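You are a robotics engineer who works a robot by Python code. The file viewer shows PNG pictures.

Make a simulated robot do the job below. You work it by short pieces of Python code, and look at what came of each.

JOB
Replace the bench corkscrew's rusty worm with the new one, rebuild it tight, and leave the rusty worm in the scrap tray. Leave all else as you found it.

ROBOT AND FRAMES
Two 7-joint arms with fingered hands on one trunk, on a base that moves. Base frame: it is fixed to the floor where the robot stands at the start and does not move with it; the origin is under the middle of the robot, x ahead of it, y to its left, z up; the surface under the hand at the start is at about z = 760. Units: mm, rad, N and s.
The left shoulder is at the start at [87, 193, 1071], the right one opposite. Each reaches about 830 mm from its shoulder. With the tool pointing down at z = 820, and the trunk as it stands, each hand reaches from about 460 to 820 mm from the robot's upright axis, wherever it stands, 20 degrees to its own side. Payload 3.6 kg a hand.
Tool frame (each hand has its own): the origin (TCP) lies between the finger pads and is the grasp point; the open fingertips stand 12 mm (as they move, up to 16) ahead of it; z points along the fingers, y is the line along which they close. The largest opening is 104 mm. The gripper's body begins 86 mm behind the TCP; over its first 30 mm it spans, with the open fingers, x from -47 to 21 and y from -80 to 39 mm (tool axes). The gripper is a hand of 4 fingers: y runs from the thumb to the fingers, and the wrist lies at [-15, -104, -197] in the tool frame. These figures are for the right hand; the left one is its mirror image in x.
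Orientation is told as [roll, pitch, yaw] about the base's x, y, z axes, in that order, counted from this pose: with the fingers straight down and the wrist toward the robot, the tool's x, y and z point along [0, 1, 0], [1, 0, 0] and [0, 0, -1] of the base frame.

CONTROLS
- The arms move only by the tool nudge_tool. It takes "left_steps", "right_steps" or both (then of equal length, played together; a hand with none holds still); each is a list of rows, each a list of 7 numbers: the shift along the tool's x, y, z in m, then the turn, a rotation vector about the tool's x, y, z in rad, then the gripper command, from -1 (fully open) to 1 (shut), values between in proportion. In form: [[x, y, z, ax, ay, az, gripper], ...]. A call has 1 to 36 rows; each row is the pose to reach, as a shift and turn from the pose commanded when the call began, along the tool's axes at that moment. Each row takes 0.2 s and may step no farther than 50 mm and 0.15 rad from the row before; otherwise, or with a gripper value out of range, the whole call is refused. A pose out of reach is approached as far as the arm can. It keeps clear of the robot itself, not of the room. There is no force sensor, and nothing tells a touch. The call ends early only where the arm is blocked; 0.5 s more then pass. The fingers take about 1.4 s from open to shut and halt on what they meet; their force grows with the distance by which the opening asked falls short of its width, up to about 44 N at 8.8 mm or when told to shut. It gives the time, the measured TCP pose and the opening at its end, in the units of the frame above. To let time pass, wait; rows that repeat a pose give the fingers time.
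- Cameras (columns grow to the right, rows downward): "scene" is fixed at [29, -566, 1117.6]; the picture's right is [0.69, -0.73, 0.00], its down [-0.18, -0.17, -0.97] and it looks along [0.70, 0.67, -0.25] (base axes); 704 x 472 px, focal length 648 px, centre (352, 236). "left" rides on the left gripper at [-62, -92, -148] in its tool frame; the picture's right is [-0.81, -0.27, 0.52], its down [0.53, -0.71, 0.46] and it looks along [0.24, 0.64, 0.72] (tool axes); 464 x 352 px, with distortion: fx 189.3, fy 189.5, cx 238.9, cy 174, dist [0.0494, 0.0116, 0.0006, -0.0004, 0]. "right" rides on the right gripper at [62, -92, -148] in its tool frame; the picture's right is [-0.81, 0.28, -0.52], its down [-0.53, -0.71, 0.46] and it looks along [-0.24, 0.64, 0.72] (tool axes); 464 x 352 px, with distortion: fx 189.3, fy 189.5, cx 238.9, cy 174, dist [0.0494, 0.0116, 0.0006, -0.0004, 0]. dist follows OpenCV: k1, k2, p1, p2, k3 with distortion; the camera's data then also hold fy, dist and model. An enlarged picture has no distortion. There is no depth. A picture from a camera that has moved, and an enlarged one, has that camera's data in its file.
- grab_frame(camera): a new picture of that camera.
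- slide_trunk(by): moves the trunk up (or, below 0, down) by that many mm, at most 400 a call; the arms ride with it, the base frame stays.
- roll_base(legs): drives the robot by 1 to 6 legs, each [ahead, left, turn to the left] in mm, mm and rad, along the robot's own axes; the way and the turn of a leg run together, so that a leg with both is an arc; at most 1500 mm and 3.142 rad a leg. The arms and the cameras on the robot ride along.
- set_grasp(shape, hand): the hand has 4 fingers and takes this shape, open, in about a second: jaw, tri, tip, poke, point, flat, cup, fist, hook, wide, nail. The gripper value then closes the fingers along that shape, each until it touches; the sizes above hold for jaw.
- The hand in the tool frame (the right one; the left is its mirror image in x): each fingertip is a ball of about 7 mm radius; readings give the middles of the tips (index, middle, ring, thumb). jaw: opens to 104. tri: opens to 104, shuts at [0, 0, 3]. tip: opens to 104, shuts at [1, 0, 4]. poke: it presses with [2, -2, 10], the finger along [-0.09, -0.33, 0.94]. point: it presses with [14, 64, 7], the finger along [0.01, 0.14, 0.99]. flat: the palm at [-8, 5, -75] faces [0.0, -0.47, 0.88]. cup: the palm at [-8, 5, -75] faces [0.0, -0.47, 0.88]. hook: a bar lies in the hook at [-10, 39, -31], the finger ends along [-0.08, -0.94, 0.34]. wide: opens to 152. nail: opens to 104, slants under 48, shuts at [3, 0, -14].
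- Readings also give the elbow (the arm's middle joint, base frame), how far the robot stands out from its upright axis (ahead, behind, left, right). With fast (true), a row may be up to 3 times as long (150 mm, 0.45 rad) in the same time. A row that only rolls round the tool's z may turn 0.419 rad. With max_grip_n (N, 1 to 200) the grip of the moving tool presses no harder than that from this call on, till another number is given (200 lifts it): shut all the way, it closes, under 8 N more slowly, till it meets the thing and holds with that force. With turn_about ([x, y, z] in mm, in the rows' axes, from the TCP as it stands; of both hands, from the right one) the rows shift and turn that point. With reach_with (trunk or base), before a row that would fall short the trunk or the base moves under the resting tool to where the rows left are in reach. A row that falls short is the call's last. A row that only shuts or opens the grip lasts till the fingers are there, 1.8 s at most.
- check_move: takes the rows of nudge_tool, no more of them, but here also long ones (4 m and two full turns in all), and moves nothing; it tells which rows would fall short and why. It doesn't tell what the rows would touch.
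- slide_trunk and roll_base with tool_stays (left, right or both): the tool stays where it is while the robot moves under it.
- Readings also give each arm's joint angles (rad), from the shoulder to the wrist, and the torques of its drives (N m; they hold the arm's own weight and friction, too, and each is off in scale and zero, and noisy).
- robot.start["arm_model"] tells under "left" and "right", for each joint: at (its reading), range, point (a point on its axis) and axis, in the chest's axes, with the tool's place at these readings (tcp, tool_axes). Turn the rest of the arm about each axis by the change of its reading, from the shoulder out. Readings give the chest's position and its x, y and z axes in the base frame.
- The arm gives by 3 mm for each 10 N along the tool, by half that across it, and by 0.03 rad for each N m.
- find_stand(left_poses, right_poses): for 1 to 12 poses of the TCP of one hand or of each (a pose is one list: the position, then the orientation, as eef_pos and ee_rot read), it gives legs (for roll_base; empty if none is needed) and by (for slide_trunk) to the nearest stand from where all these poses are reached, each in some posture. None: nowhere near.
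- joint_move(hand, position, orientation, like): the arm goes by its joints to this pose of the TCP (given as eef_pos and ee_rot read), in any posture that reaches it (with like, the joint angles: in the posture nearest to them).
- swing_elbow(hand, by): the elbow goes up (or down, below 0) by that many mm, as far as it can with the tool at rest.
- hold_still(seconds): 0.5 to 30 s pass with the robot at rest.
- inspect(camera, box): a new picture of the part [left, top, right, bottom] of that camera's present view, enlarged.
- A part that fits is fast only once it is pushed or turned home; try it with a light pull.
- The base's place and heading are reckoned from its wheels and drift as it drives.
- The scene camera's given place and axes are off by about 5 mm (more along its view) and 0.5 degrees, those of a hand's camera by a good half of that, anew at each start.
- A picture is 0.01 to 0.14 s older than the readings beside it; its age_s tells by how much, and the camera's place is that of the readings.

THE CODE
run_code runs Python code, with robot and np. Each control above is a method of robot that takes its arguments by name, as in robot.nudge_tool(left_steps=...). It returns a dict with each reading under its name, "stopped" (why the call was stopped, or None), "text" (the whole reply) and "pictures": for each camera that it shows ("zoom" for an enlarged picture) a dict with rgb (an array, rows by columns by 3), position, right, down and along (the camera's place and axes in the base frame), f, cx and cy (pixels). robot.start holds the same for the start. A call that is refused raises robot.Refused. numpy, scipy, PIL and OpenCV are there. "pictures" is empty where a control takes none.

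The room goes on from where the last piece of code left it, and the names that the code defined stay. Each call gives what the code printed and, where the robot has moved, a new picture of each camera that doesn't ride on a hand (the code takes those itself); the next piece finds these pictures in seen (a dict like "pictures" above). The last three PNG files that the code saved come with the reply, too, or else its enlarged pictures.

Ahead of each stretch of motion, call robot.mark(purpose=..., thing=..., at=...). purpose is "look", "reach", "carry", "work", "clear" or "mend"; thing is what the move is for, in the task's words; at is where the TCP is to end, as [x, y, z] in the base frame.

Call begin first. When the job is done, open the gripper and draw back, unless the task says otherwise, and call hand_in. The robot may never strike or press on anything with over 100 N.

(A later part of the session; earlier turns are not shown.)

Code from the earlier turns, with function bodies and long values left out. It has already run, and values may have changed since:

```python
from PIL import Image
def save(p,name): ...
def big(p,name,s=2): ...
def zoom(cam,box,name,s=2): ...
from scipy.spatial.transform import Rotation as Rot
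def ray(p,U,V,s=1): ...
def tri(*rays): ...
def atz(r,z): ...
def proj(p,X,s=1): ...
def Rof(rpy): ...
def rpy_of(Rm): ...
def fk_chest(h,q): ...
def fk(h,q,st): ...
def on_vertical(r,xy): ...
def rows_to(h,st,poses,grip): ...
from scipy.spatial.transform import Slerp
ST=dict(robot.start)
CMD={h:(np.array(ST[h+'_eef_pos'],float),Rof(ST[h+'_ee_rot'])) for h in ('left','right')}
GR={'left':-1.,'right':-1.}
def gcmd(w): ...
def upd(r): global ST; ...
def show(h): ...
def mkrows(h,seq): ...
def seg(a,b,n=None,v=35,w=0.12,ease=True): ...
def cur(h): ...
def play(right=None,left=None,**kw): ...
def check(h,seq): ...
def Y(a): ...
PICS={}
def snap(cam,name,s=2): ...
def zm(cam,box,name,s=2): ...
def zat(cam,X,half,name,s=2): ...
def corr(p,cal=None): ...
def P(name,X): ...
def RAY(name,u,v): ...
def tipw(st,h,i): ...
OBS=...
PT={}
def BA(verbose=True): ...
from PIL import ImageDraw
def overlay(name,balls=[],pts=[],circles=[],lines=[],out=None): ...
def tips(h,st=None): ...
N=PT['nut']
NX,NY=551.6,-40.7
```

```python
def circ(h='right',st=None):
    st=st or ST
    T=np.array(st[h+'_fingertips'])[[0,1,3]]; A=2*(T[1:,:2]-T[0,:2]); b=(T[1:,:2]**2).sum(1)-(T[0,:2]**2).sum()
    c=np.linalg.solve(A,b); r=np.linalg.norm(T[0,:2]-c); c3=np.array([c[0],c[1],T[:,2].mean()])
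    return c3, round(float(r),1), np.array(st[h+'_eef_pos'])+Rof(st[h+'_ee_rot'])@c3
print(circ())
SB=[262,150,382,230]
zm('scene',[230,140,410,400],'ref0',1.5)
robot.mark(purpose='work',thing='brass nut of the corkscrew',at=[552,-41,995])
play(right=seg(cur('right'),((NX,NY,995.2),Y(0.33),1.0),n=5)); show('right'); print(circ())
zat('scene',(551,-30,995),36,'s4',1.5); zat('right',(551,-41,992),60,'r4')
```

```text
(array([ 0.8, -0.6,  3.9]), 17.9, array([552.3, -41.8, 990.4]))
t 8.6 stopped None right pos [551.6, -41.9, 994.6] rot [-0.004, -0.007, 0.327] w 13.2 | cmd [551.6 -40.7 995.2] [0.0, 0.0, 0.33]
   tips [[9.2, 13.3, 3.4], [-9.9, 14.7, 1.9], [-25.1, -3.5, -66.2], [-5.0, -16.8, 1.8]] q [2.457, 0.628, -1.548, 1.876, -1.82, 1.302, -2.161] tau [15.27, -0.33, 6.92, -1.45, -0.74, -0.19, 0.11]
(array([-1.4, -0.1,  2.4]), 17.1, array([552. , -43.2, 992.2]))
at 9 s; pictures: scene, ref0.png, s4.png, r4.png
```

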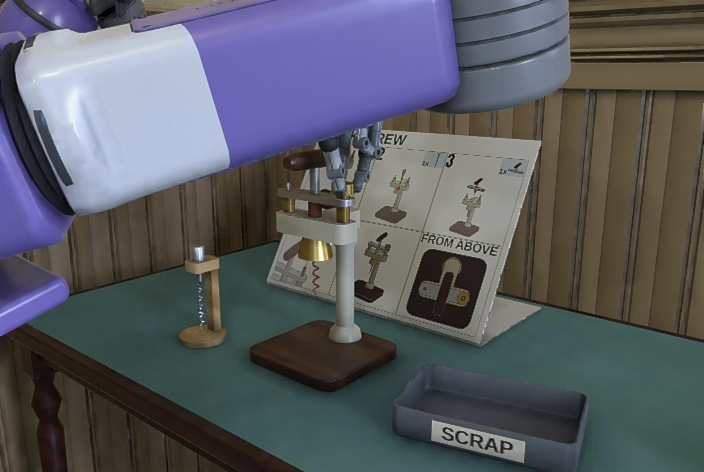

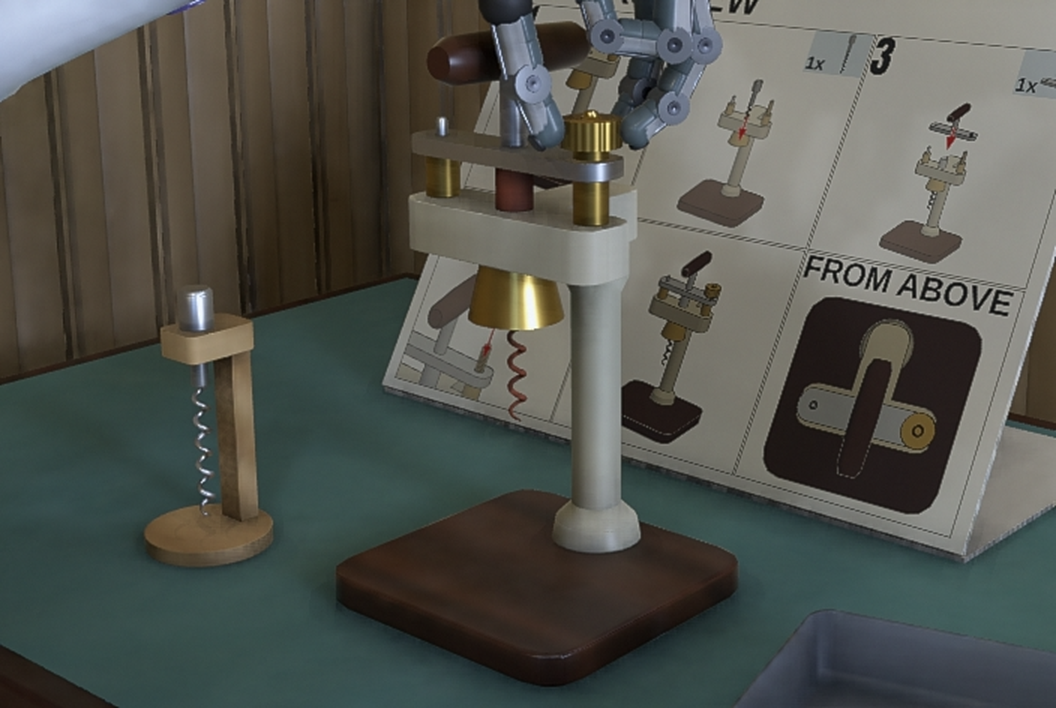

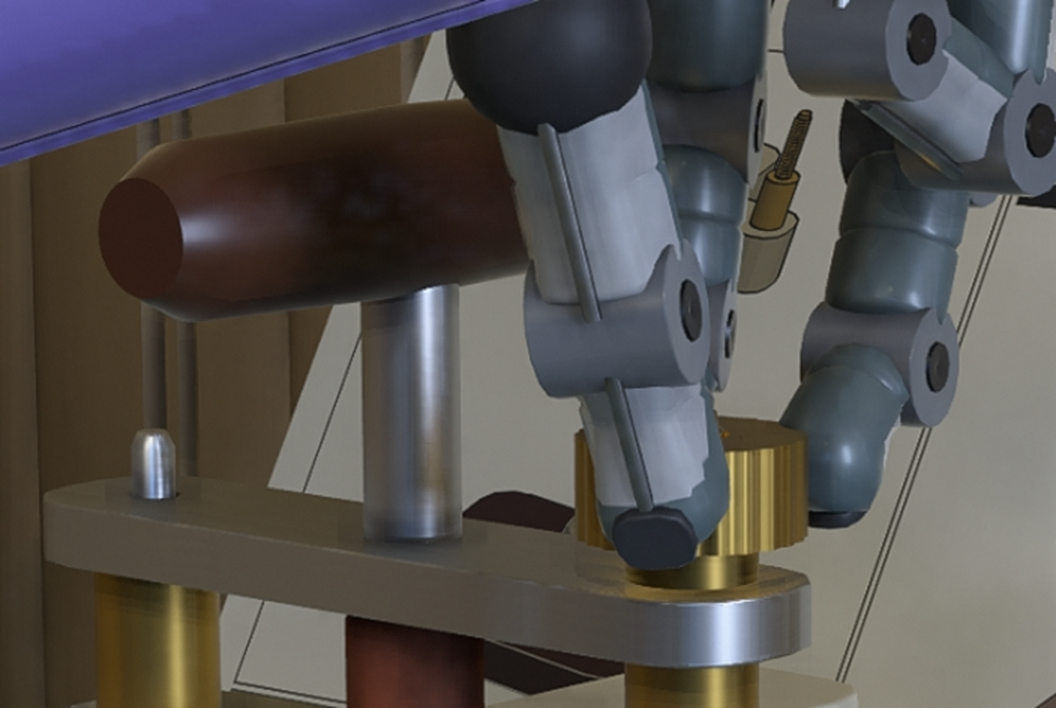

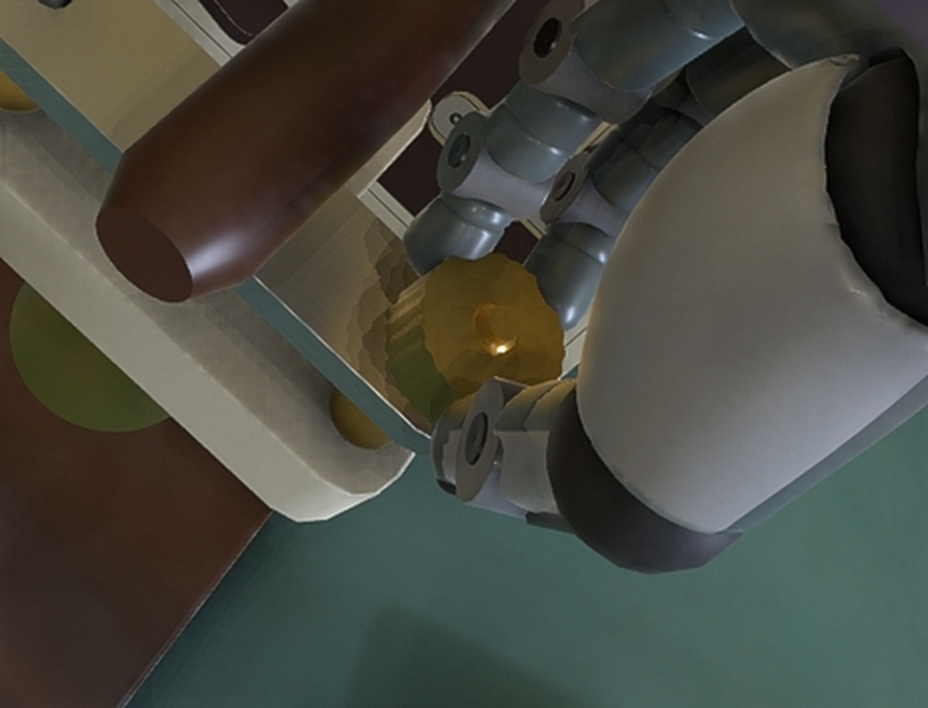

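```python
p=CMD['right'][0]
play(right=[(p,Y(0.33),gcmd(34))]+seg((p,Y(0.33),gcmd(34)),(p,Y(-0.58),gcmd(34)),n=3,ease=False)); show('right')
zat('scene',(551,-30,995),36,'s5',1.5)
def edge(name,x0,x1,y0,y1):
    a=np.asarray(PICS[name]['rgb']).astype(float); s=PICS[name]['s']
    a=a[int(y0/s):int(y1/s),int(x0/s):int(x1/s)]
    yl=(a[...,0]-a[...,2])/(a.sum(2)+30)
    return yl.mean(1)
for n in ('s3a','s5'):
    print(n,np.round(100*edge(n,578,610,405,450)),np.round(100*edge(n,785,800,525,570)))
a=np.hstack([np.asarray(PICS[n]['rgb'])[250:450,360:560] for n in ('s3a','s5')]); Image.fromarray(a.astype(np.uint8)).resize((1400,700),Image.LANCZOS).save('cmp.png')
```

```text
t 10.7 stopped None right pos [551.1, -41.4, 996.3] rot [0.0, 0.002, -0.586] w 33.8 | cmd [551.6 -40.7 995.2] [0.0, 0.0, -0.58]
   tips [[8.6, 24.1, 4.1], [-8.7, 25.5, 3.3], [-25.1, -6.9, -56.0], [-0.6, -24.5, 3.1]] q [2.552, 0.349, -1.646, 1.716, -1.819, 1.794, -1.274] tau [14.85, 0.28, 5.93, -2.13, -0.64, 0.19, 0.13]
s3a [ 2.  2.  2.  2.  2.  2.  2.  2.  2.  2.  2.  2.  3.  5.  8. 10. 13. 15. 16. 18. 18. 18. 18. 18. 18. 18. 19. 18. 19. 19.] [23. 24. 24. 24. 24. 24. 24. 23. 23. 24. 24. 23. 23. 19. 12.  7.  5.  4.  4.  4.  4.  4.  4.  4.  4.  4.  4.  4.  4.  5.]
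s5 [ 2.  2.  3.  3.  3.  3.  3.  3.  3.  3.  3.  4.  6.  9. 11. 14. 16. 17. 17. 18. 18. 18. 18. 18. 18. 18. 18. 19. 19. 19.] [24. 24. 24. 24. 24. 24. 24. 24. 24. 24. 24. 21. 17. 13.  8.  5.  4.  4.  4.  4.  4.  4.  4.  4.  4.  4.  4.  4.  4.  5.]
at 11 s; pictures: scene, s5.png, cmp.png
```

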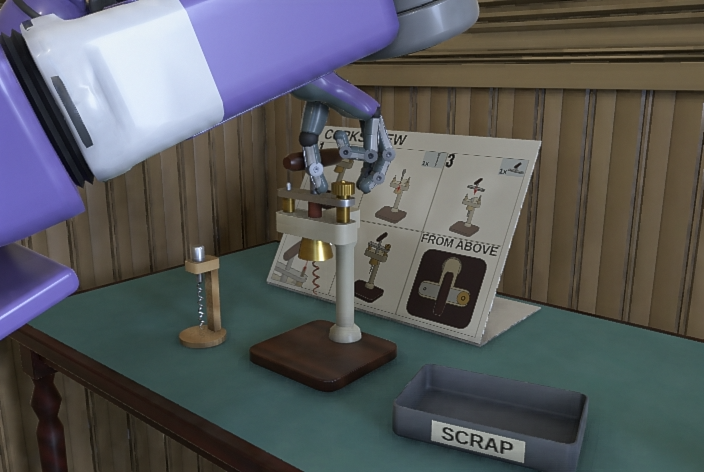

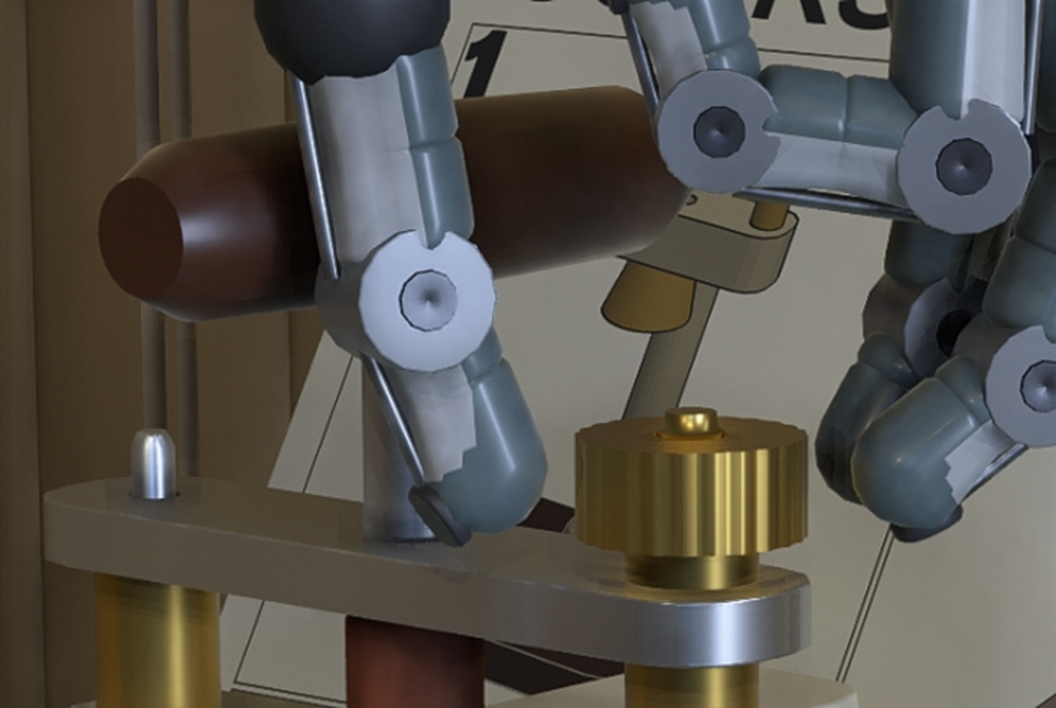

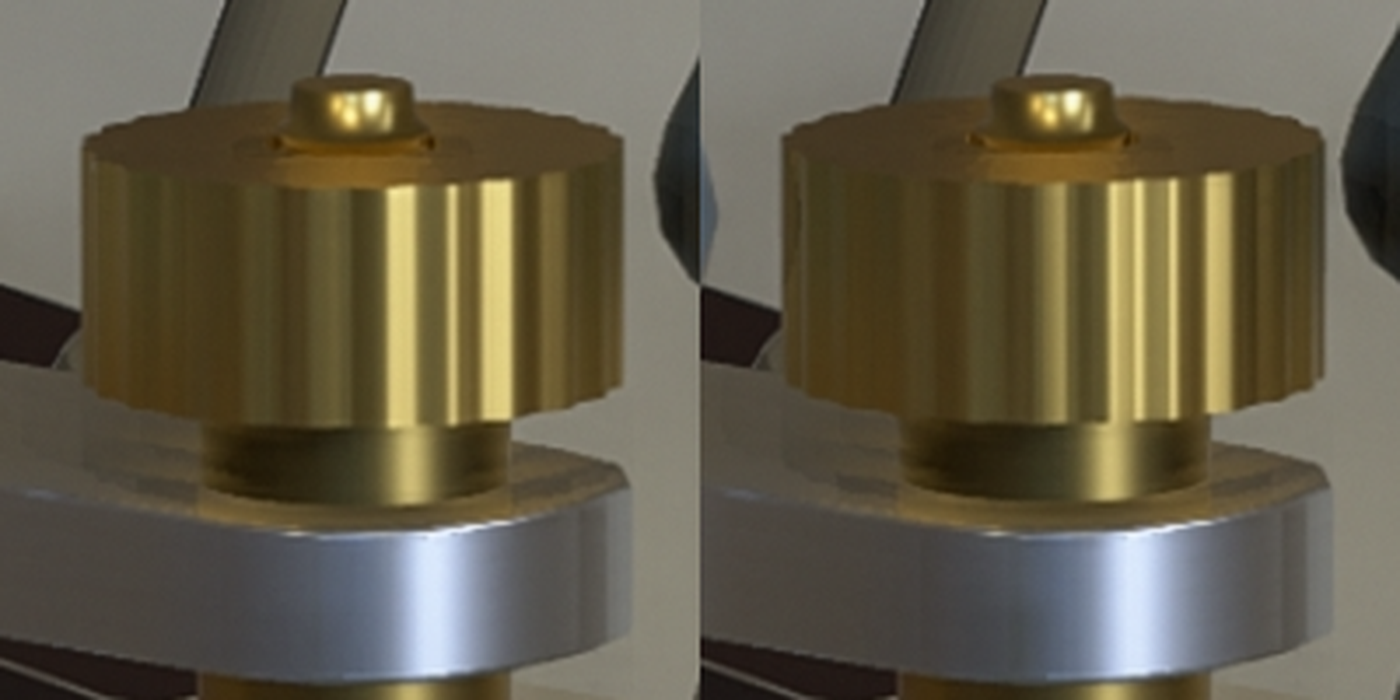

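```python
A0,A1=-0.60,0.38
GO=gcmd(34)
def roll(p,a,b,g,n=3):
    return [(p,Y(a+(b-a)*i/n),g) for i in range(1,n+1)]
def stroke(p,a,b,back=True):
    s=[(p,Y(a),1.0)]+roll(p,a,b,1.0)+[(p,Y(b),GO)]
    if back: s+=roll(p,b,a,GO)
    return s
def cross(v,lo=None,hi=None):
    lo=np.median(v[:5]); hi=np.median(v[-5:]); m=(lo+hi)/2; w=(v-m)*np.sign(hi-lo)
    i=np.argmax(w>0); return i-1+(-w[i-1])/(w[i]-w[i-1])
def nutshot(name):
    zat('scene',(551,-30,995),36,name,1.5)
    a=np.hstack([np.asarray(PICS[n]['rgb'])[200:450,360:560] for n in ('s3a',name)]); Image.fromarray(a.astype(np.uint8)).resize((1200,750),Image.LANCZOS).save('cmp.png')
p=np.array([NX,NY,994.8])
t0=ST['time']
play(right=stroke(p,-0.58,A1,False)+roll(p,A1,A0,GO)+stroke(p,A0,A1)*2,max_grip_n=15); show('right')
nutshot('s6')
for n in ('s3a','s5','s6'): print(n,cross(edge(n,785,800,505,570)),cross(edge(n,578,610,390,450)))
```

```text
t 20.8 stopped None right pos [553.1, -42.3, 994.6] rot [-0.002, -0.005, -0.607] w 33.9 | cmd [551.6 -40.7 994.8] [0.0, 0.0, -0.6]
   tips [[8.6, 24.1, 4.1], [-9.3, 24.3, 3.8], [-25.1, -6.9, -56.0], [-0.7, -23.9, 2.9]] q [2.555, 0.344, -1.653, 1.712, -1.815, 1.805, -1.255] tau [15.94, 0.49, 5.3, -1.99, -0.59, 0.19, 0.04]
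s3a 27.787038057920707 24.983082403608066
s5 26.922604550809744 23.513575567509218
s6 23.979774336127587 20.391266406076188
at 21 s; pictures: scene, s6.png, cmp.png
```

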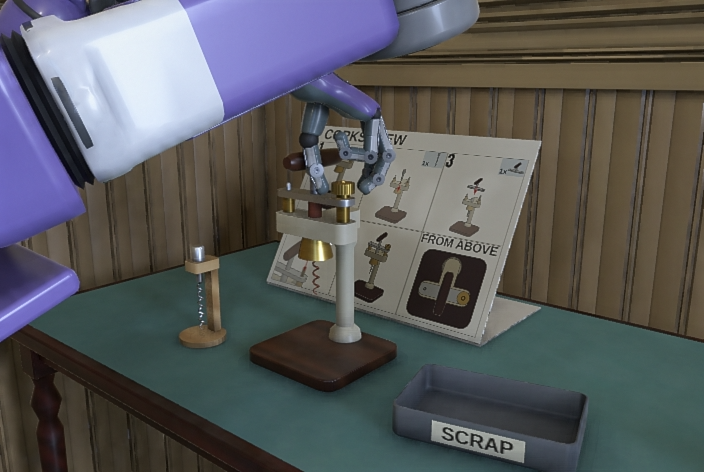

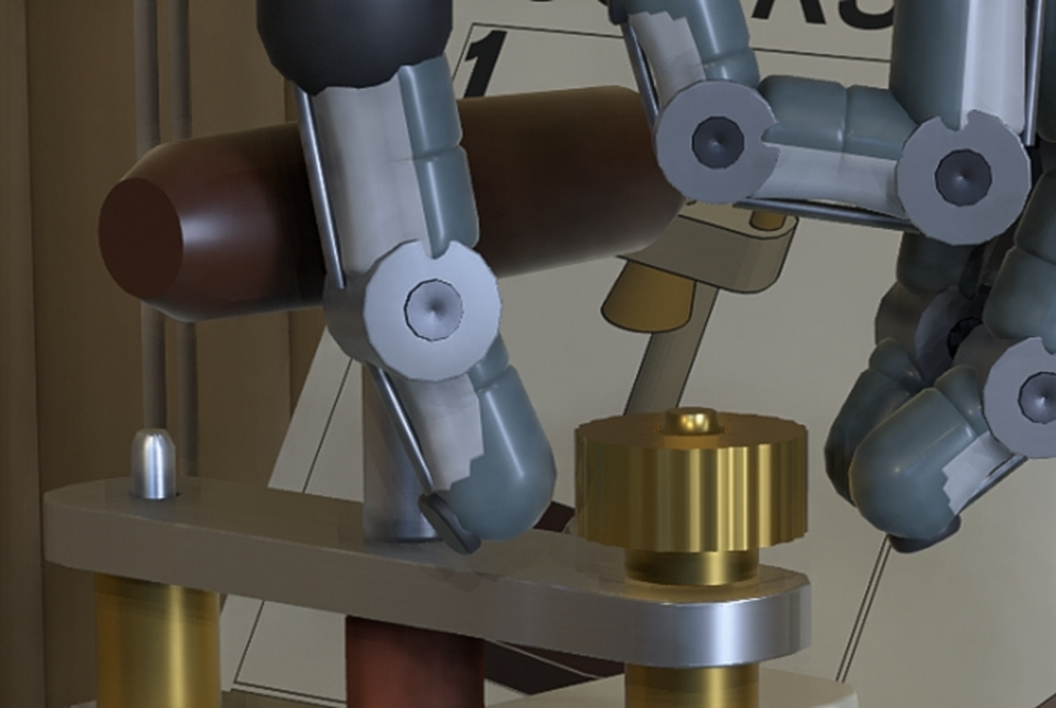

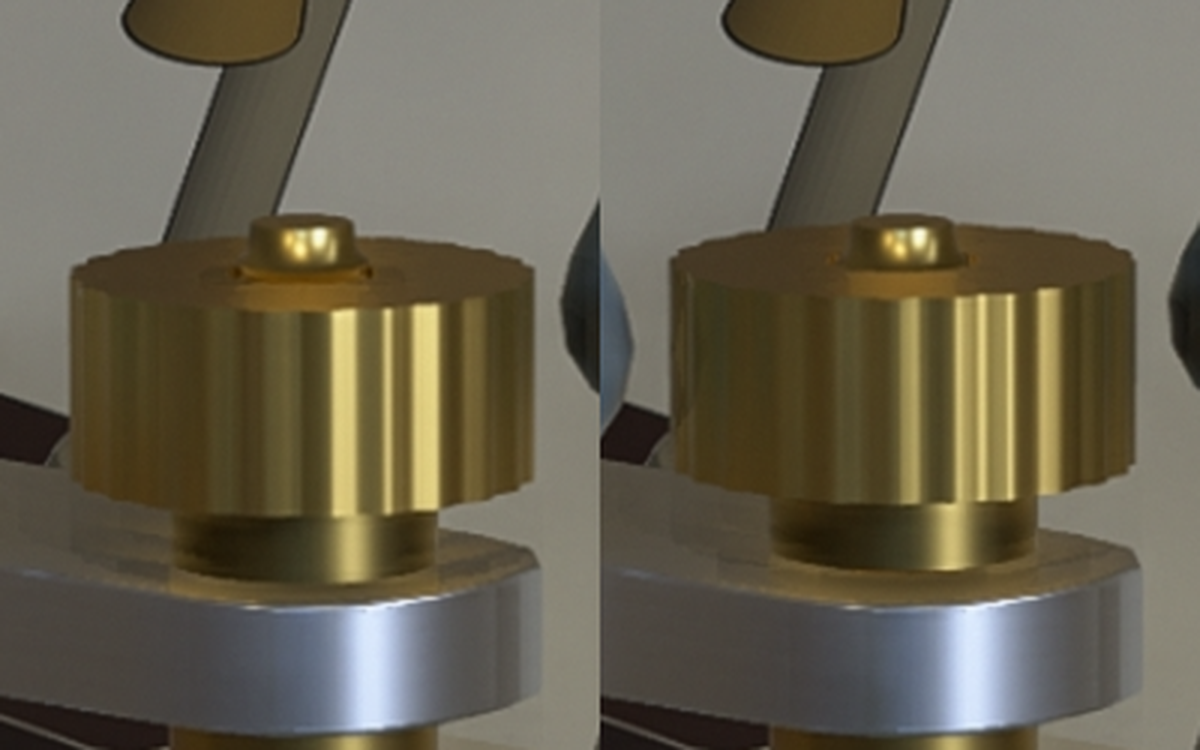

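```python
def nuth(name='sn'):
    zat('scene',(551,-30,995),36,name,1.5)
    v=edge(name,786,800,400,570)
    # lowest brass->background edge
    idx=np.where(v>0.15)[0]; i=idx.max(); seg_=v[max(i-7,0):i+8]
    return round(float((364.15-(266+max(i-7,0)+cross(seg_)))/5.62),2)
import os
v=edge('s3a',786,800,400,570); i=np.where(v>0.15)[0].max(); print(266+i-7+cross(v[i-7:i+8]))
NS=4; H=0.75; LOG=[]
def ustroke(first=False):
    global NS,H
    p=np.array([NX,NY,994.8+H]); s=[]
    if not first:
        pc=CMD['right'][0]
        s+=[(pc,Y(A1),GO)]+[(pc+(p-pc)*i/3,Y(A1+(A0-A1)*i/3),GO) for i in (1,2,3)]
    s+=[(p,Y(A0),1.0)]+[(p+[0,0,2.2*i/3],Y(A0+(A1-A0)*i/3),1.0) for i in (1,2,3)]
    play(right=s); NS+=1
    h=nuth(); LOG.append((NS,h)); print(NS,'h',h,ST['right_eef_pos'],ST['right_ee_rot'],circ()[1:],ST['time'])
    return h
try:
    h=ustroke(True)
except Exception as e: print(e)
```

```text
363.6136668016471
5 h 1.0 [552.9, -41.6, 997.7] [-0.006, 0.0, 0.376] (17.9, array([553.5, -42.3, 993.8])) 22.5
at 22 s; pictures: scene, sn.png
```

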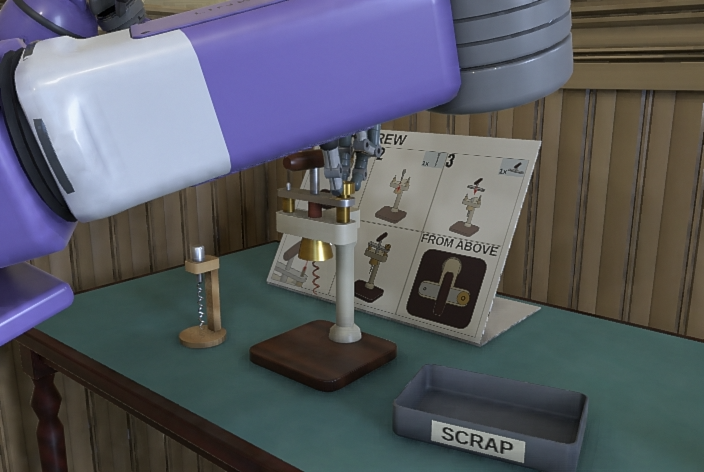

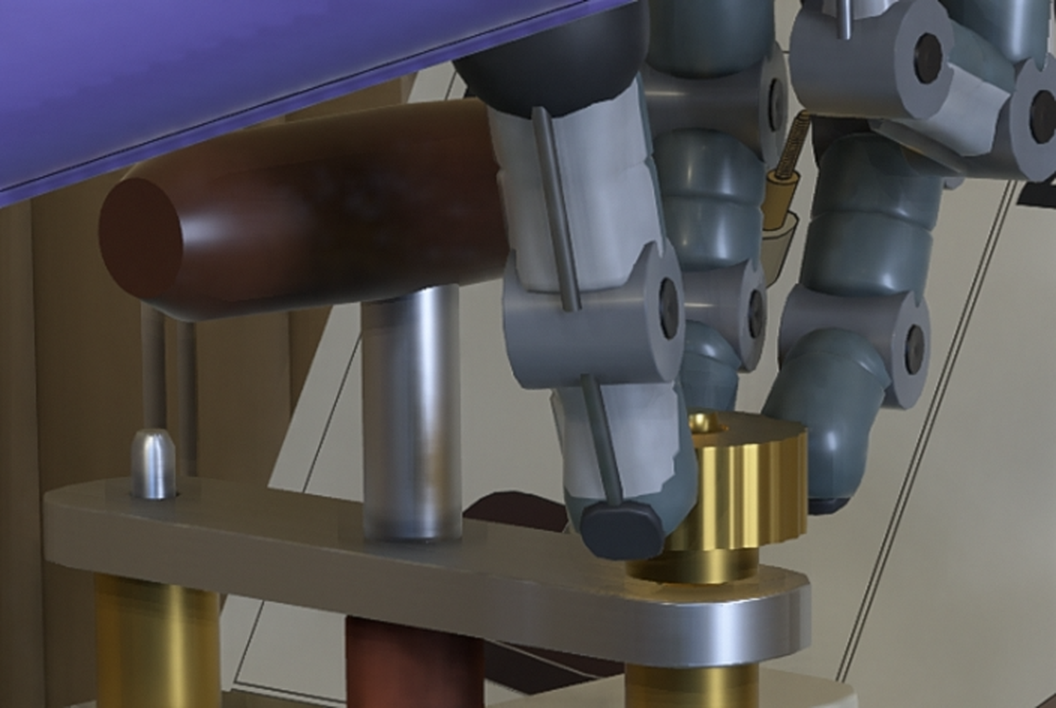

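```python
H=h
for k in range(8):
    h=ustroke()
    if h-H>0.55 or h-H<0.05 or ST['stopped']: break
    H=h
```

```text
6 h 1.16 [551.3, -40.5, 997.2] [-0.003, -0.001, 0.385] (17.9, array([551.8, -41. , 993.7])) 26.5
7 h 1.41 [552.8, -42.5, 996.7] [-0.007, -0.006, 0.384] (18.3, array([553.2, -41.5, 993.1])) 30.2
8 h 1.54 [552.1, -43.5, 998.8] [-0.004, 0.0, 0.38] (17.7, array([553. , -43.2, 995.3])) 33.9
9 h 1.77 [552.4, -41.2, 997.0] [-0.004, 0.003, 0.377] (17.9, array([552. , -40.6, 993.5])) 38.0
10 h 1.93 [551.9, -39.9, 998.2] [-0.005, -0.005, 0.384] (17.9, array([551.9, -40.7, 994.4])) 41.9
11 h 2.12 [551.5, -41.8, 997.8] [-0.001, -0.005, 0.38] (17.9, array([552.3, -42.4, 994.3])) 45.8
12 h 2.36 [552.0, -43.0, 999.1] [-0.002, -0.001, 0.381] (18.4, array([552.3, -41.1, 995.6])) 49.7
13 h 2.5 [552.3, -43.0, 999.0] [-0.001, -0.001, 0.381] (18.0, array([552.6, -40.3, 995.7])) 53.6
at 54 s; pictures: scene, sn.png
```

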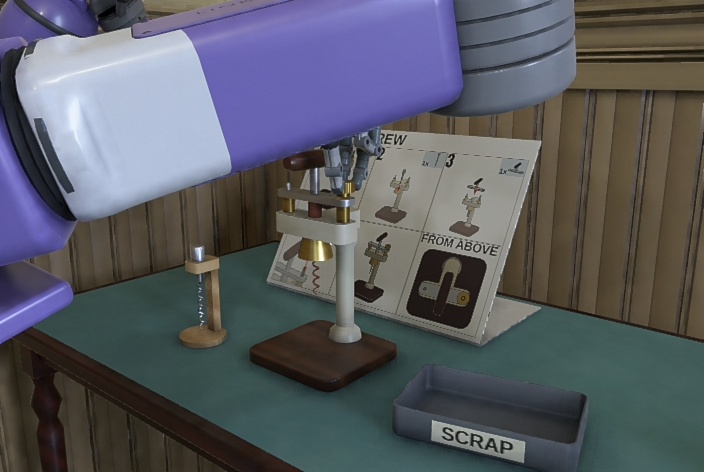

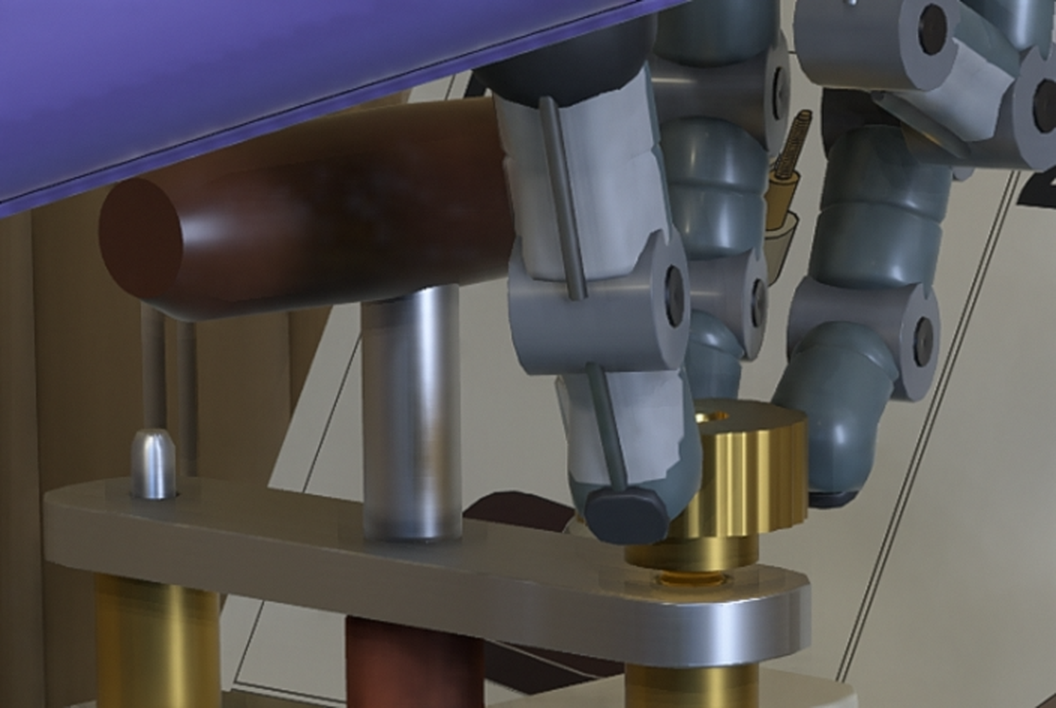

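```python
for k in range(8):
    h=ustroke()
    if h-H>0.55 or h-H<0.05 or ST['stopped']: break
    H=h
```

```text
14 h 2.74 [551.2, -43.5, 997.3] [-0.008, -0.007, 0.38] (18.2, array([550.9, -42.6, 993.4])) 57.7
15 h 2.88 [551.7, -41.5, 998.7] [-0.003, -0.008, 0.378] (18.3, array([551.5, -40.9, 995.2])) 61.4
16 h 3.11 [551.5, -42.2, 998.5] [-0.002, 0.002, 0.378] (18.5, array([551.2, -41.5, 995.1])) 65.2
17 h 3.24 [551.4, -41.6, 999.4] [-0.005, -0.003, 0.38] (17.9, array([552.7, -40.4, 995.7])) 69.1
18 h 3.41 [552.8, -42.1, 998.6] [-0.005, -0.005, 0.379] (18.1, array([553.6, -41.8, 994.9])) 73.0
19 h 3.59 [552.4, -42.1, 999.6] [-0.005, -0.004, 0.381] (18.0, array([552.6, -40.6, 995.8])) 77.1
20 h 3.78 [552.2, -41.6, 999.5] [-0.006, -0.002, 0.381] (17.7, array([552.6, -41.5, 995.7])) 81.0
21 h 7.58 [551.1, -42.2, 1002.7] [-0.007, -0.005, 0.383] (18.3, array([551.4, -38.9, 999.3])) 84.7
at 85 s; pictures: scene, sn.png
```

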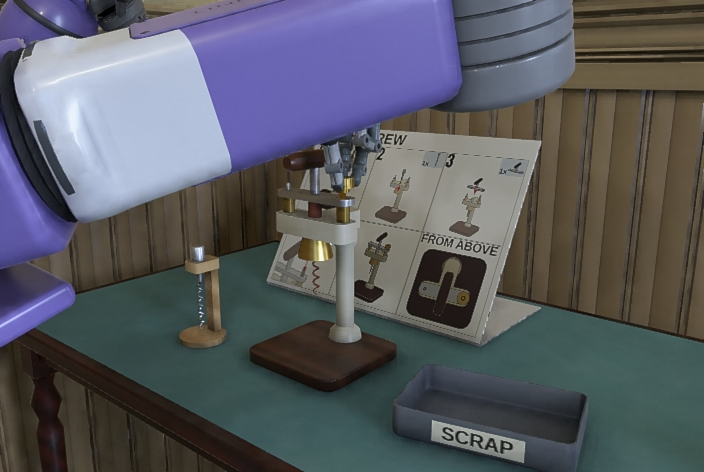

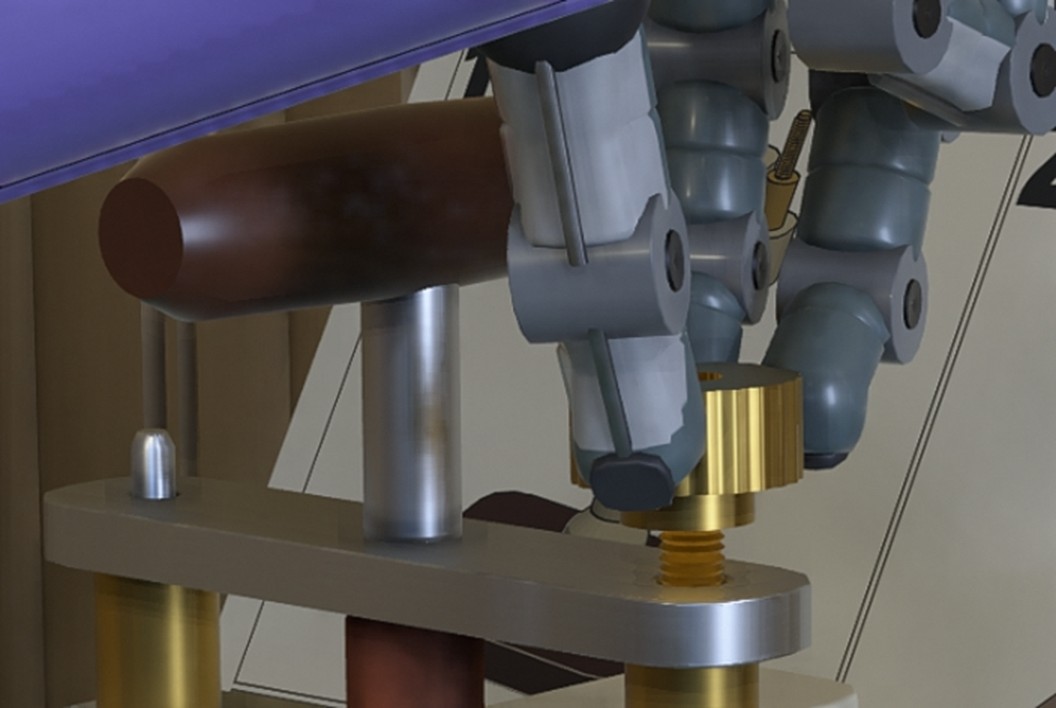

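```python
NUT_OFF=dict(ST); NUT_CMD=CMD['right']
def TR(*obs): return tri(*[RAY(*o) for o in obs])
col=TR(('ref0',597,533),('zr3',538,603),('zl4',624,626)); print('col',col)
zb=col[0][2]
c=atz(RAY('ref0',540,657),zb); print('base corner',c,on_vertical(RAY('ref0',540,686),c[:2]))
for n,uv in [('bl',(337,570)),('br',(737,562)),('bb',(525,491))]: print(n,atz(RAY('ref0',*uv),zb))
T1=TR(('zs4',535,417),('zr4',238,153));T2=TR(('zs4',968,500),('zr4',744,272));T3=TR(('zs4',443,522),('zr4',165,505));T4=TR(('zs4',935,630),('zr4',733,585)); print(T1,T2,T3,T4)
print(on_vertical(RAY('zs4',443,597),T3[0][:2]))
print('edge',atz(RAY('S0',37,328),761),atz(RAY('S0',300,471),761))
print('stand',atz(RAY('zs1',488,566),769),atz(RAY('zl3',445,435),769), TR(('zs1',488,566),('zl3',445,437)))
print('worm tip',on_vertical(RAY('zs1',490,543),PT['newtop'][:2]),'shank end',on_vertical(RAY('zs1',471,281),PT['newtop'][:2]),'head bottom',on_vertical(RAY('zs1',464,164),PT['newtop'][:2]))
for yw in (-1.5,1.6):
    print(yw,check('left',seg(cur('left'),((548,4,1070),Y(yw),0),n=10)+[((548,4,1024),Y(yw),0)]))
for yw in (0,-0.4,0.3):
    print(yw,check('right',[((551,-42,1030),Y(0.38),1)]+seg(((551,-42,1030),Y(0.38),1),((490,-115,777),Y(yw),1),n=10)))
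```

```text
col (array([601.8,   6.2, 774.6]), [2.6, 2.5, 2.2])
base corner [494.8 -65.7 774.6] [494.7 -65.7 761.1]
bl [490.1  67.3 774.6]
br [628.2 -63.1 774.6]
bb [620.9  76.1 774.6]
(array([ 581.1, -149.8,  794.3]), [1.4, 1.4]) (array([ 636.4, -315. ,  794.9]), [0.8, 0.8]) (array([ 481. , -182.4,  796.6]), [1.1, 1.1]) (array([ 537.1, -347.1,  796.5]), [0.4, 0.4])
[ 480.7 -182.   764.9]
edge [341.4 372.4 761. ] [ 372.2 -159.8  761. ]
stand [484.2 165.3 769. ] [484.5 170.2 769. ] (array([485.5, 169.7, 767. ]), [1.3, 1.3])
worm tip [488.2 170.  772.7] shank end [487.4 170.5 843.1] head bottom [487.4 170.5 873.6]
-1.5 every row is in reach
left fingertips at the last pose, as now bent (base frame): [[546.0, -54.0, 1021.0], [563.0, -54.0, 1020.0], [580.0, -54.0, 1024.0], [543.0, 63.0, 1022.0]]
1.6 left hand would fall short: row 10, 11 (row 10: the arm would meet the other arm; short by 4.0 mm and 0.035 rad; the last pose is in reach with the trunk moved by -50.0 mm; with reach_with the robot looks for a place from which the rows are in reach)
left fingertips at the last pose, as now bent (base frame): [[552.0, 62.0, 1021.0], [535.0, 63.0, 1020.0], [518.0, 63.0, 1024.0], [549.0, -55.0, 1022.0]]
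0 every row is in reach
right fingertips at the last pose, as now bent (base frame): [[508.0, -107.0, 773.0], [506.0, -124.0, 773.0], [483.0, -141.0, 840.0], [473.0, -116.0, 775.0]]
-0.4 every row is in reach
right fingertips at the last pose, as now bent (base frame): [[510.0, -115.0, 773.0], [502.0, -130.0, 773.0], [474.0, -136.0, 840.0], [474.0, -109.0, 775.0]]
0.3 every row is in reach
right fingertips at the last pose, as now bent (base frame): [[504.0, -102.0, 773.0], [508.0, -119.0, 773.0], [491.0, -142.0, 840.0], [474.0, -121.0, 775.0]]
at 85 s; pictures: scene
```

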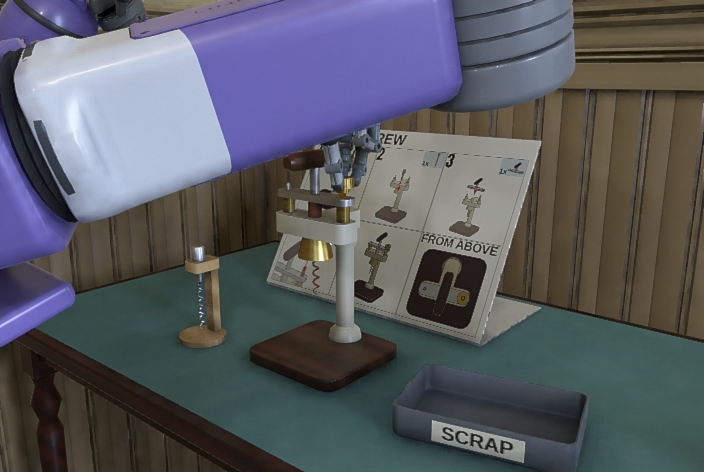

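```python
def path(start,wps,v=40,w=0.13,rad=30,acc=14,vend=None):
    """rounded polyline through wps [(p,R,g)], timed with speed ramps"""
    K=[start]+[(np.array(p,float),Rm,g) for p,Rm,g in wps]
    Ls=[max(np.linalg.norm(K[i+1][0]-K[i][0]),Rot.from_matrix(K[i][1].T@K[i+1][1]).magnitude()*v/w,1e-3) for i in range(len(K)-1)]
    S=np.concatenate([[0],np.cumsum(Ls)]); sl=Slerp(S,Rot.from_matrix([k[1] for k in K])); Pm=np.array([k[0] for k in K]); G=[k[2] for k in K]
    lin=lambda s: np.array([np.interp(s,S,Pm[:,j]) for j in range(3)])
    def pos(s):
        for i in range(1,len(K)-1):
            r=min(rad,Ls[i-1]*0.45,Ls[i]*0.45)
            if abs(s-S[i])<r:
                t=(s-S[i]+r)/(2*r); return (1-t)**2*lin(S[i]-r)+2*t*(1-t)*Pm[i]+t*t*lin(S[i]+r)
        return lin(s)
    n=1
    while True:
        sp=np.array([min(v,acc*(i+0.6),(vend or acc)*(n-i-0.4)) for i in range(n)])
        if sp.sum()>=S[-1]: break
        n+=1
    ss=np.minimum(np.cumsum(sp)*S[-1]/sp.sum(),S[-1])
    return [(pos(s),sl(s).as_matrix(),float(np.interp(s,S,G))) for s in ss]
robot.mark(purpose='carry',thing='brass nut of the corkscrew',at=[470,-115,779])
pc=CMD['right'][0]
sq=path(cur('right'),[(pc+[0,0,32],Y(0.38),1),((495,-100,1025),Y(0.2),1),((470,-115,930),Y(0),1),((470,-115,787),Y(0),1)],rad=25,acc=11)
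for s in sq: print(s[0],end=' ')
play(right=sq); show('right')
zat('scene',(470,-115,780),36,'s7',1.5); zat('right',(470,-115,780),60,'r7')
```

```text
[ 551.6  -40.7 1006.9] [ 551.3  -41.  1022.8] [ 540.   -52.9 1031.2] [ 514.7  -79.3 1027.7] [ 494.1  -99.7 1014.6] [ 483.6 -106.9  981.5] [ 474.4 -112.4  946. ] [ 470.1 -115.   909.7] [ 470.  -115.   872.7] [ 470.  -115.   835.9] [ 470.  -115.   809.4] [ 470.  -115.   793.1] [ 470. -115.  787.] t 87.8 stopped None right pos [469.9, -115.4, 788.4] rot [-0.003, 0.001, -0.003] w 20.8 | cmd [ 470. -115.  787.] [0.0, 0.0, 0.0]
   tips [[8.9, 18.9, 4.4], [-7.8, 15.6, 3.5], [-26.4, -5.2, -65.4], [0.9, -17.3, 2.1]] q [2.155, 0.843, -1.881, 2.309, -2.463, 1.344, -1.492] tau [12.05, 0.41, 5.52, 1.19, -0.87, -0.09, 0.09]
at 88 s; pictures: scene, s7.png, r7.png
```

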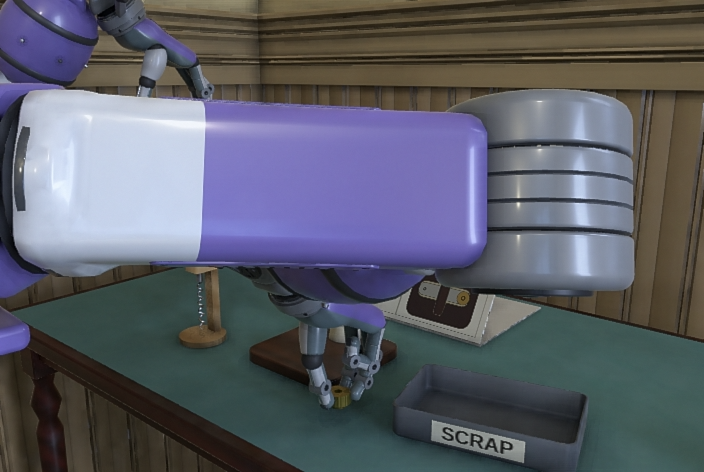

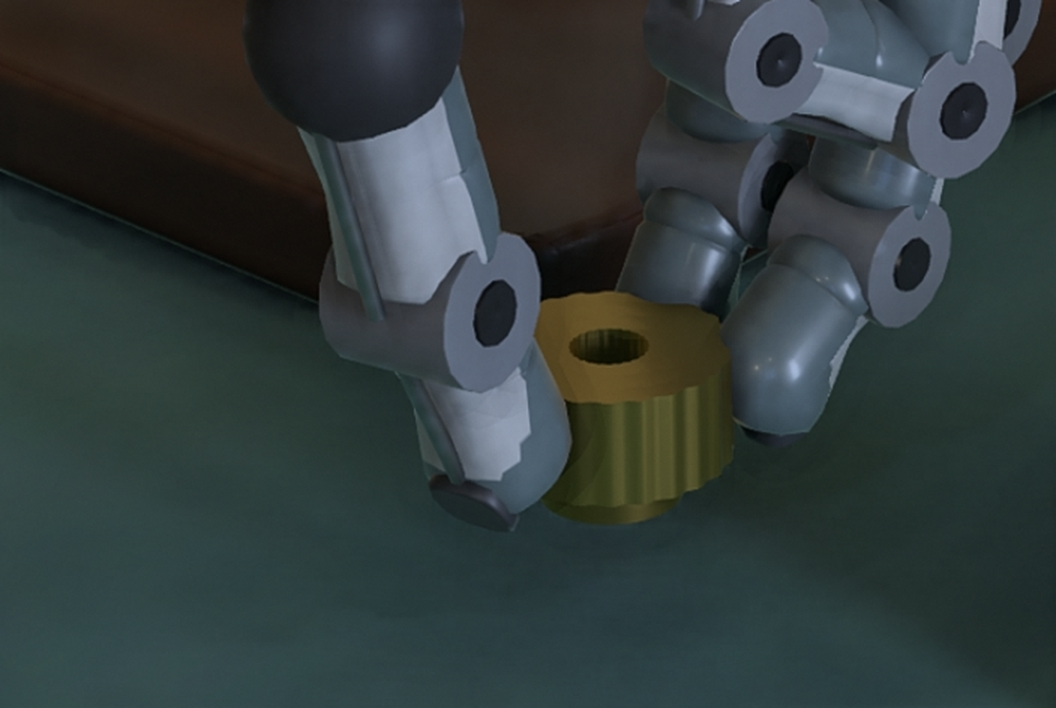

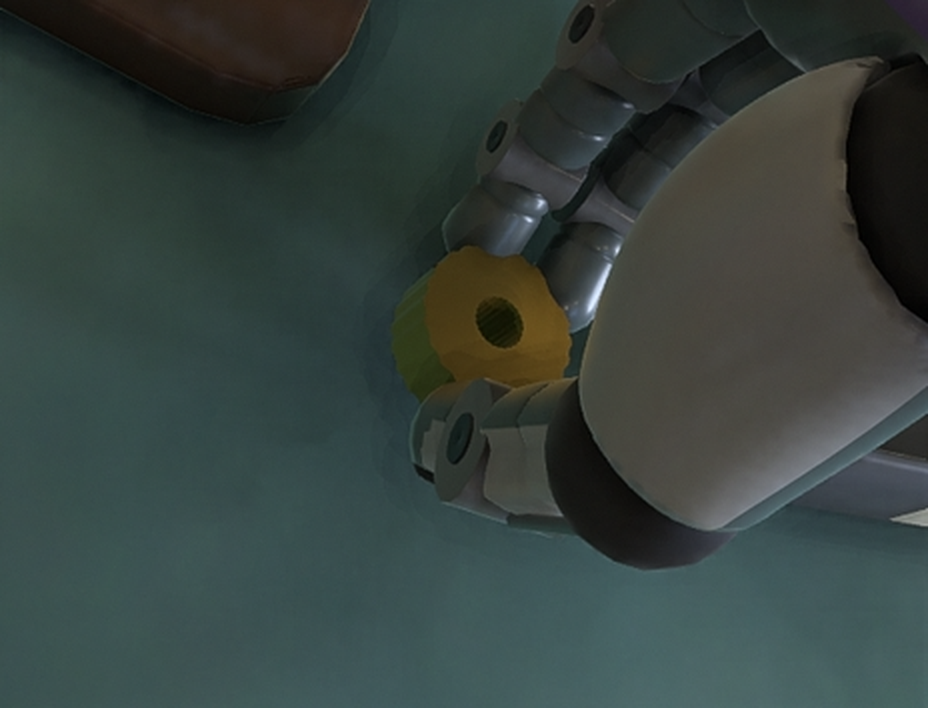

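```python
print(TR(('s7',610,347),('r7',499,322)),circ())
OBS['nut7']=[('s7',610,347),('r7',499,322)]
play(right=seg(cur('right'),((470,-115,776),Y(0),1),n=3)); show('right')
zat('scene',(470,-115,780),36,'s8',1.5); zat('right',(470,-115,780),60,'r8')
```

```text
(array([ 468.9, -114. ,  789. ]), [0.2, 0.2]) (array([3.8, 1.1, 3.3]), 18.6, array([ 471. , -111.7,  785.1]))
t 88.8 stopped None right pos [469.2, -116.1, 776.6] rot [-0.003, -0.001, -0.003] w 20.8 | cmd [ 470. -115.  776.] [0.0, 0.0, 0.0]
   tips [[8.9, 18.9, 4.4], [-7.8, 15.6, 3.5], [-26.4, -5.2, -65.4], [0.9, -17.3, 2.1]] q [2.124, 0.834, -1.894, 2.293, -2.501, 1.335, -1.48] tau [12.0, 0.47, 4.89, 0.88, -0.66, -0.22, 0.03]
at 89 s; pictures: scene, s8.png, r8.png
```

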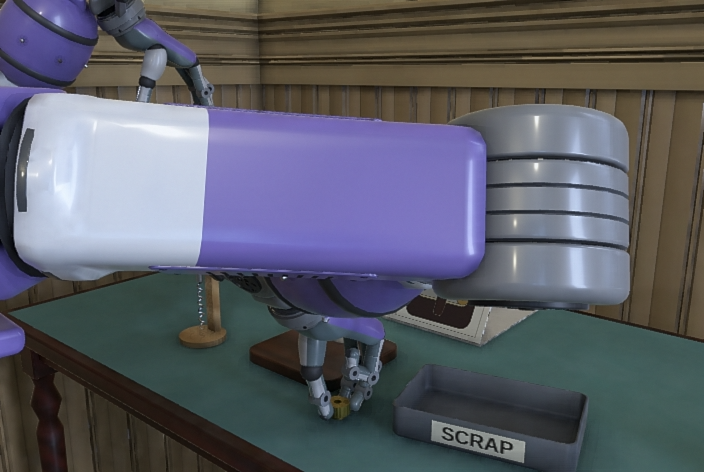

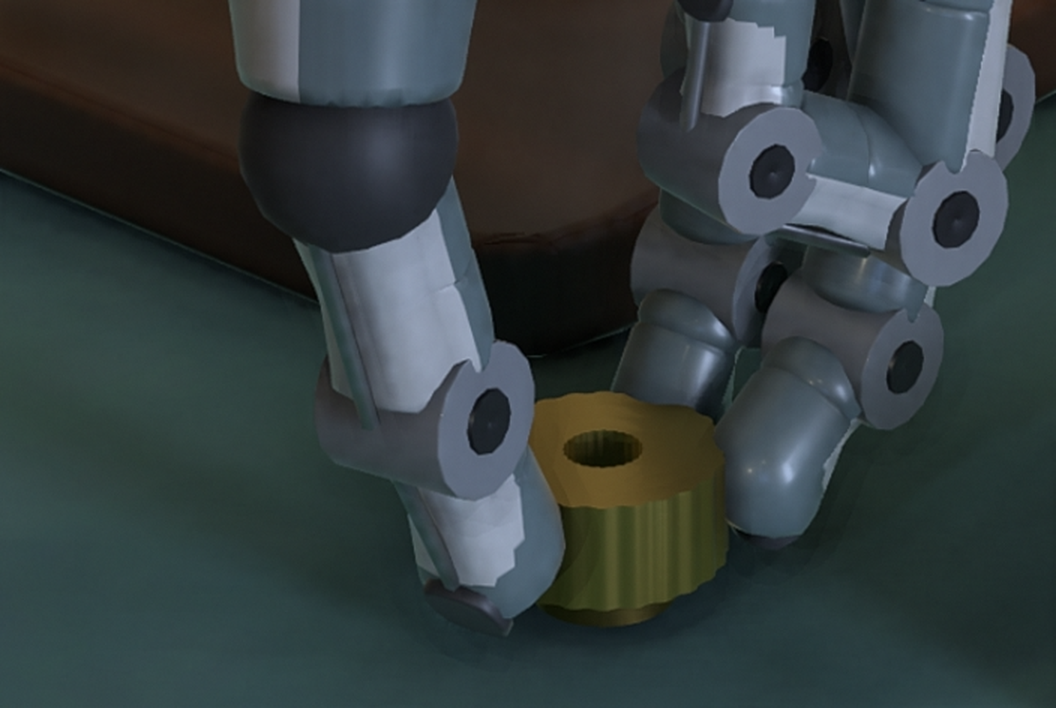

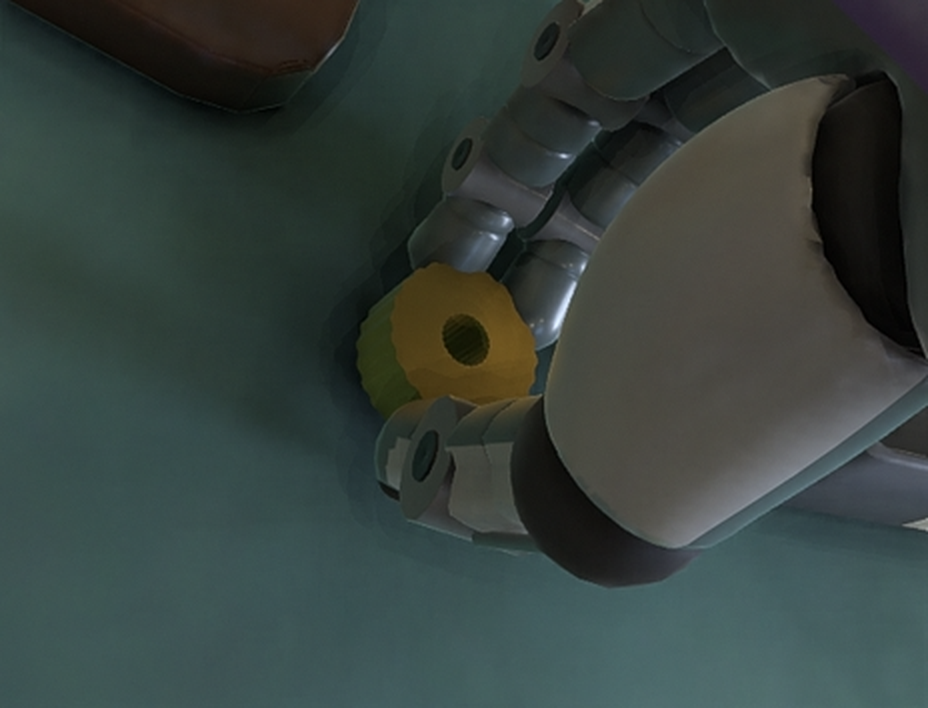

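```python
print(TR(('s8',603,449),('r8',465,340)))
robot.mark(purpose='clear',thing='brass nut of the corkscrew',at=[470,-140,1060])
p=np.array([470,-115,775.2])
play(right=[(p,Y(0),1),(p,Y(0),gcmd(40))]); show('right')
zat('scene',(470,-115,780),36,'s9',1.5); zat('right',(470,-115,780),60,'r9')
play(right=path(cur('right'),[((470,-115,850),Y(0),gcmd(40)),((470,-150,1070),Y(-0.2),gcmd(40))],v=45)); show('right')
zat('scene',(470,-115,780),36,'s10',1.5)
robot.mark(purpose='reach',thing='yoke handle of the corkscrew',at=[548,4,1024])
upd(robot.set_grasp(shape='tri',hand='left')); GR['left']=-1; show('left')
play(left=path(cur('left'),[((548,90,1085),Y(-1.0),gcmd(60))])); show('left')
snap('left','l1'); zat('left',(548,4,990),50,'l1z')
```

```text
(array([ 469.6, -113.3,  777. ]), [0.9, 0.9])
t 90.4 stopped None right pos [470.2, -117.0, 775.9] rot [-0.003, 0.001, -0.003] w 40.0 | cmd [ 470.  -115.   775.2] [0.0, 0.0, 0.0]
   tips [[9.3, 25.6, 3.6], [-7.7, 27.4, 2.9], [-25.0, -7.1, -55.7], [0.3, -28.3, 2.3]] q [2.122, 0.836, -1.895, 2.292, -2.503, 1.332, -1.482] tau [12.1, -0.07, 5.49, 1.23, -0.72, 0.0, 0.14]
t 92.9 stopped None right pos [470.4, -149.9, 1069.5] rot [-0.001, 0.004, -0.201] w 40.1 | cmd [ 470. -150. 1070.] [0.0, 0.0, -0.2]
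   tips [[9.3, 25.6, 3.6], [-7.7, 27.4, 2.9], [-24.6, -6.6, -55.4], [0.3, -28.3, 2.3]] q [2.712, 0.859, -1.496, 2.128, -1.653, 1.723, -1.716] tau [10.96, -2.32, 5.18, -2.34, -0.86, -0.14, 0.22]
t 93.8 stopped None left pos [529.8, 275.1, 1054.3] rot [0.0, 0.001, 0.0] w 102.2 | cmd [ 530.6  275.5 1054.2] [0.0, 0.001, 0.0]
   tips [[-8.3, 58.2, 2.8], [8.8, 58.8, 4.1], [24.8, -8.2, -51.3], [0.3, -60.2, 2.4]] q [1.813, 0.833, -0.41, 1.904, 1.047, -2.005, 0.578] tau [13.55, 3.05, 4.25, 1.18, -0.33, 0.56, -0.02]
t 96.5 stopped None left pos [547.9, 89.0, 1085.9] rot [0.002, 0.002, -1.0] w 60.1 | cmd [ 548.   90. 1085.] [0.0, 0.0, -1.0]
   tips [[-9.5, 37.3, 3.9], [9.0, 36.6, 3.4], [24.8, -7.0, -55.8], [0.8, -38.0, 2.5]] q [2.108, 0.531, -0.724, 1.562, 1.501, -1.74, -0.023] tau [16.19, 1.14, 5.27, 1.33, 0.01, 0.72, 0.0]
at 96 s; pictures: scene, s10.png, l1.png, l1z.png
```

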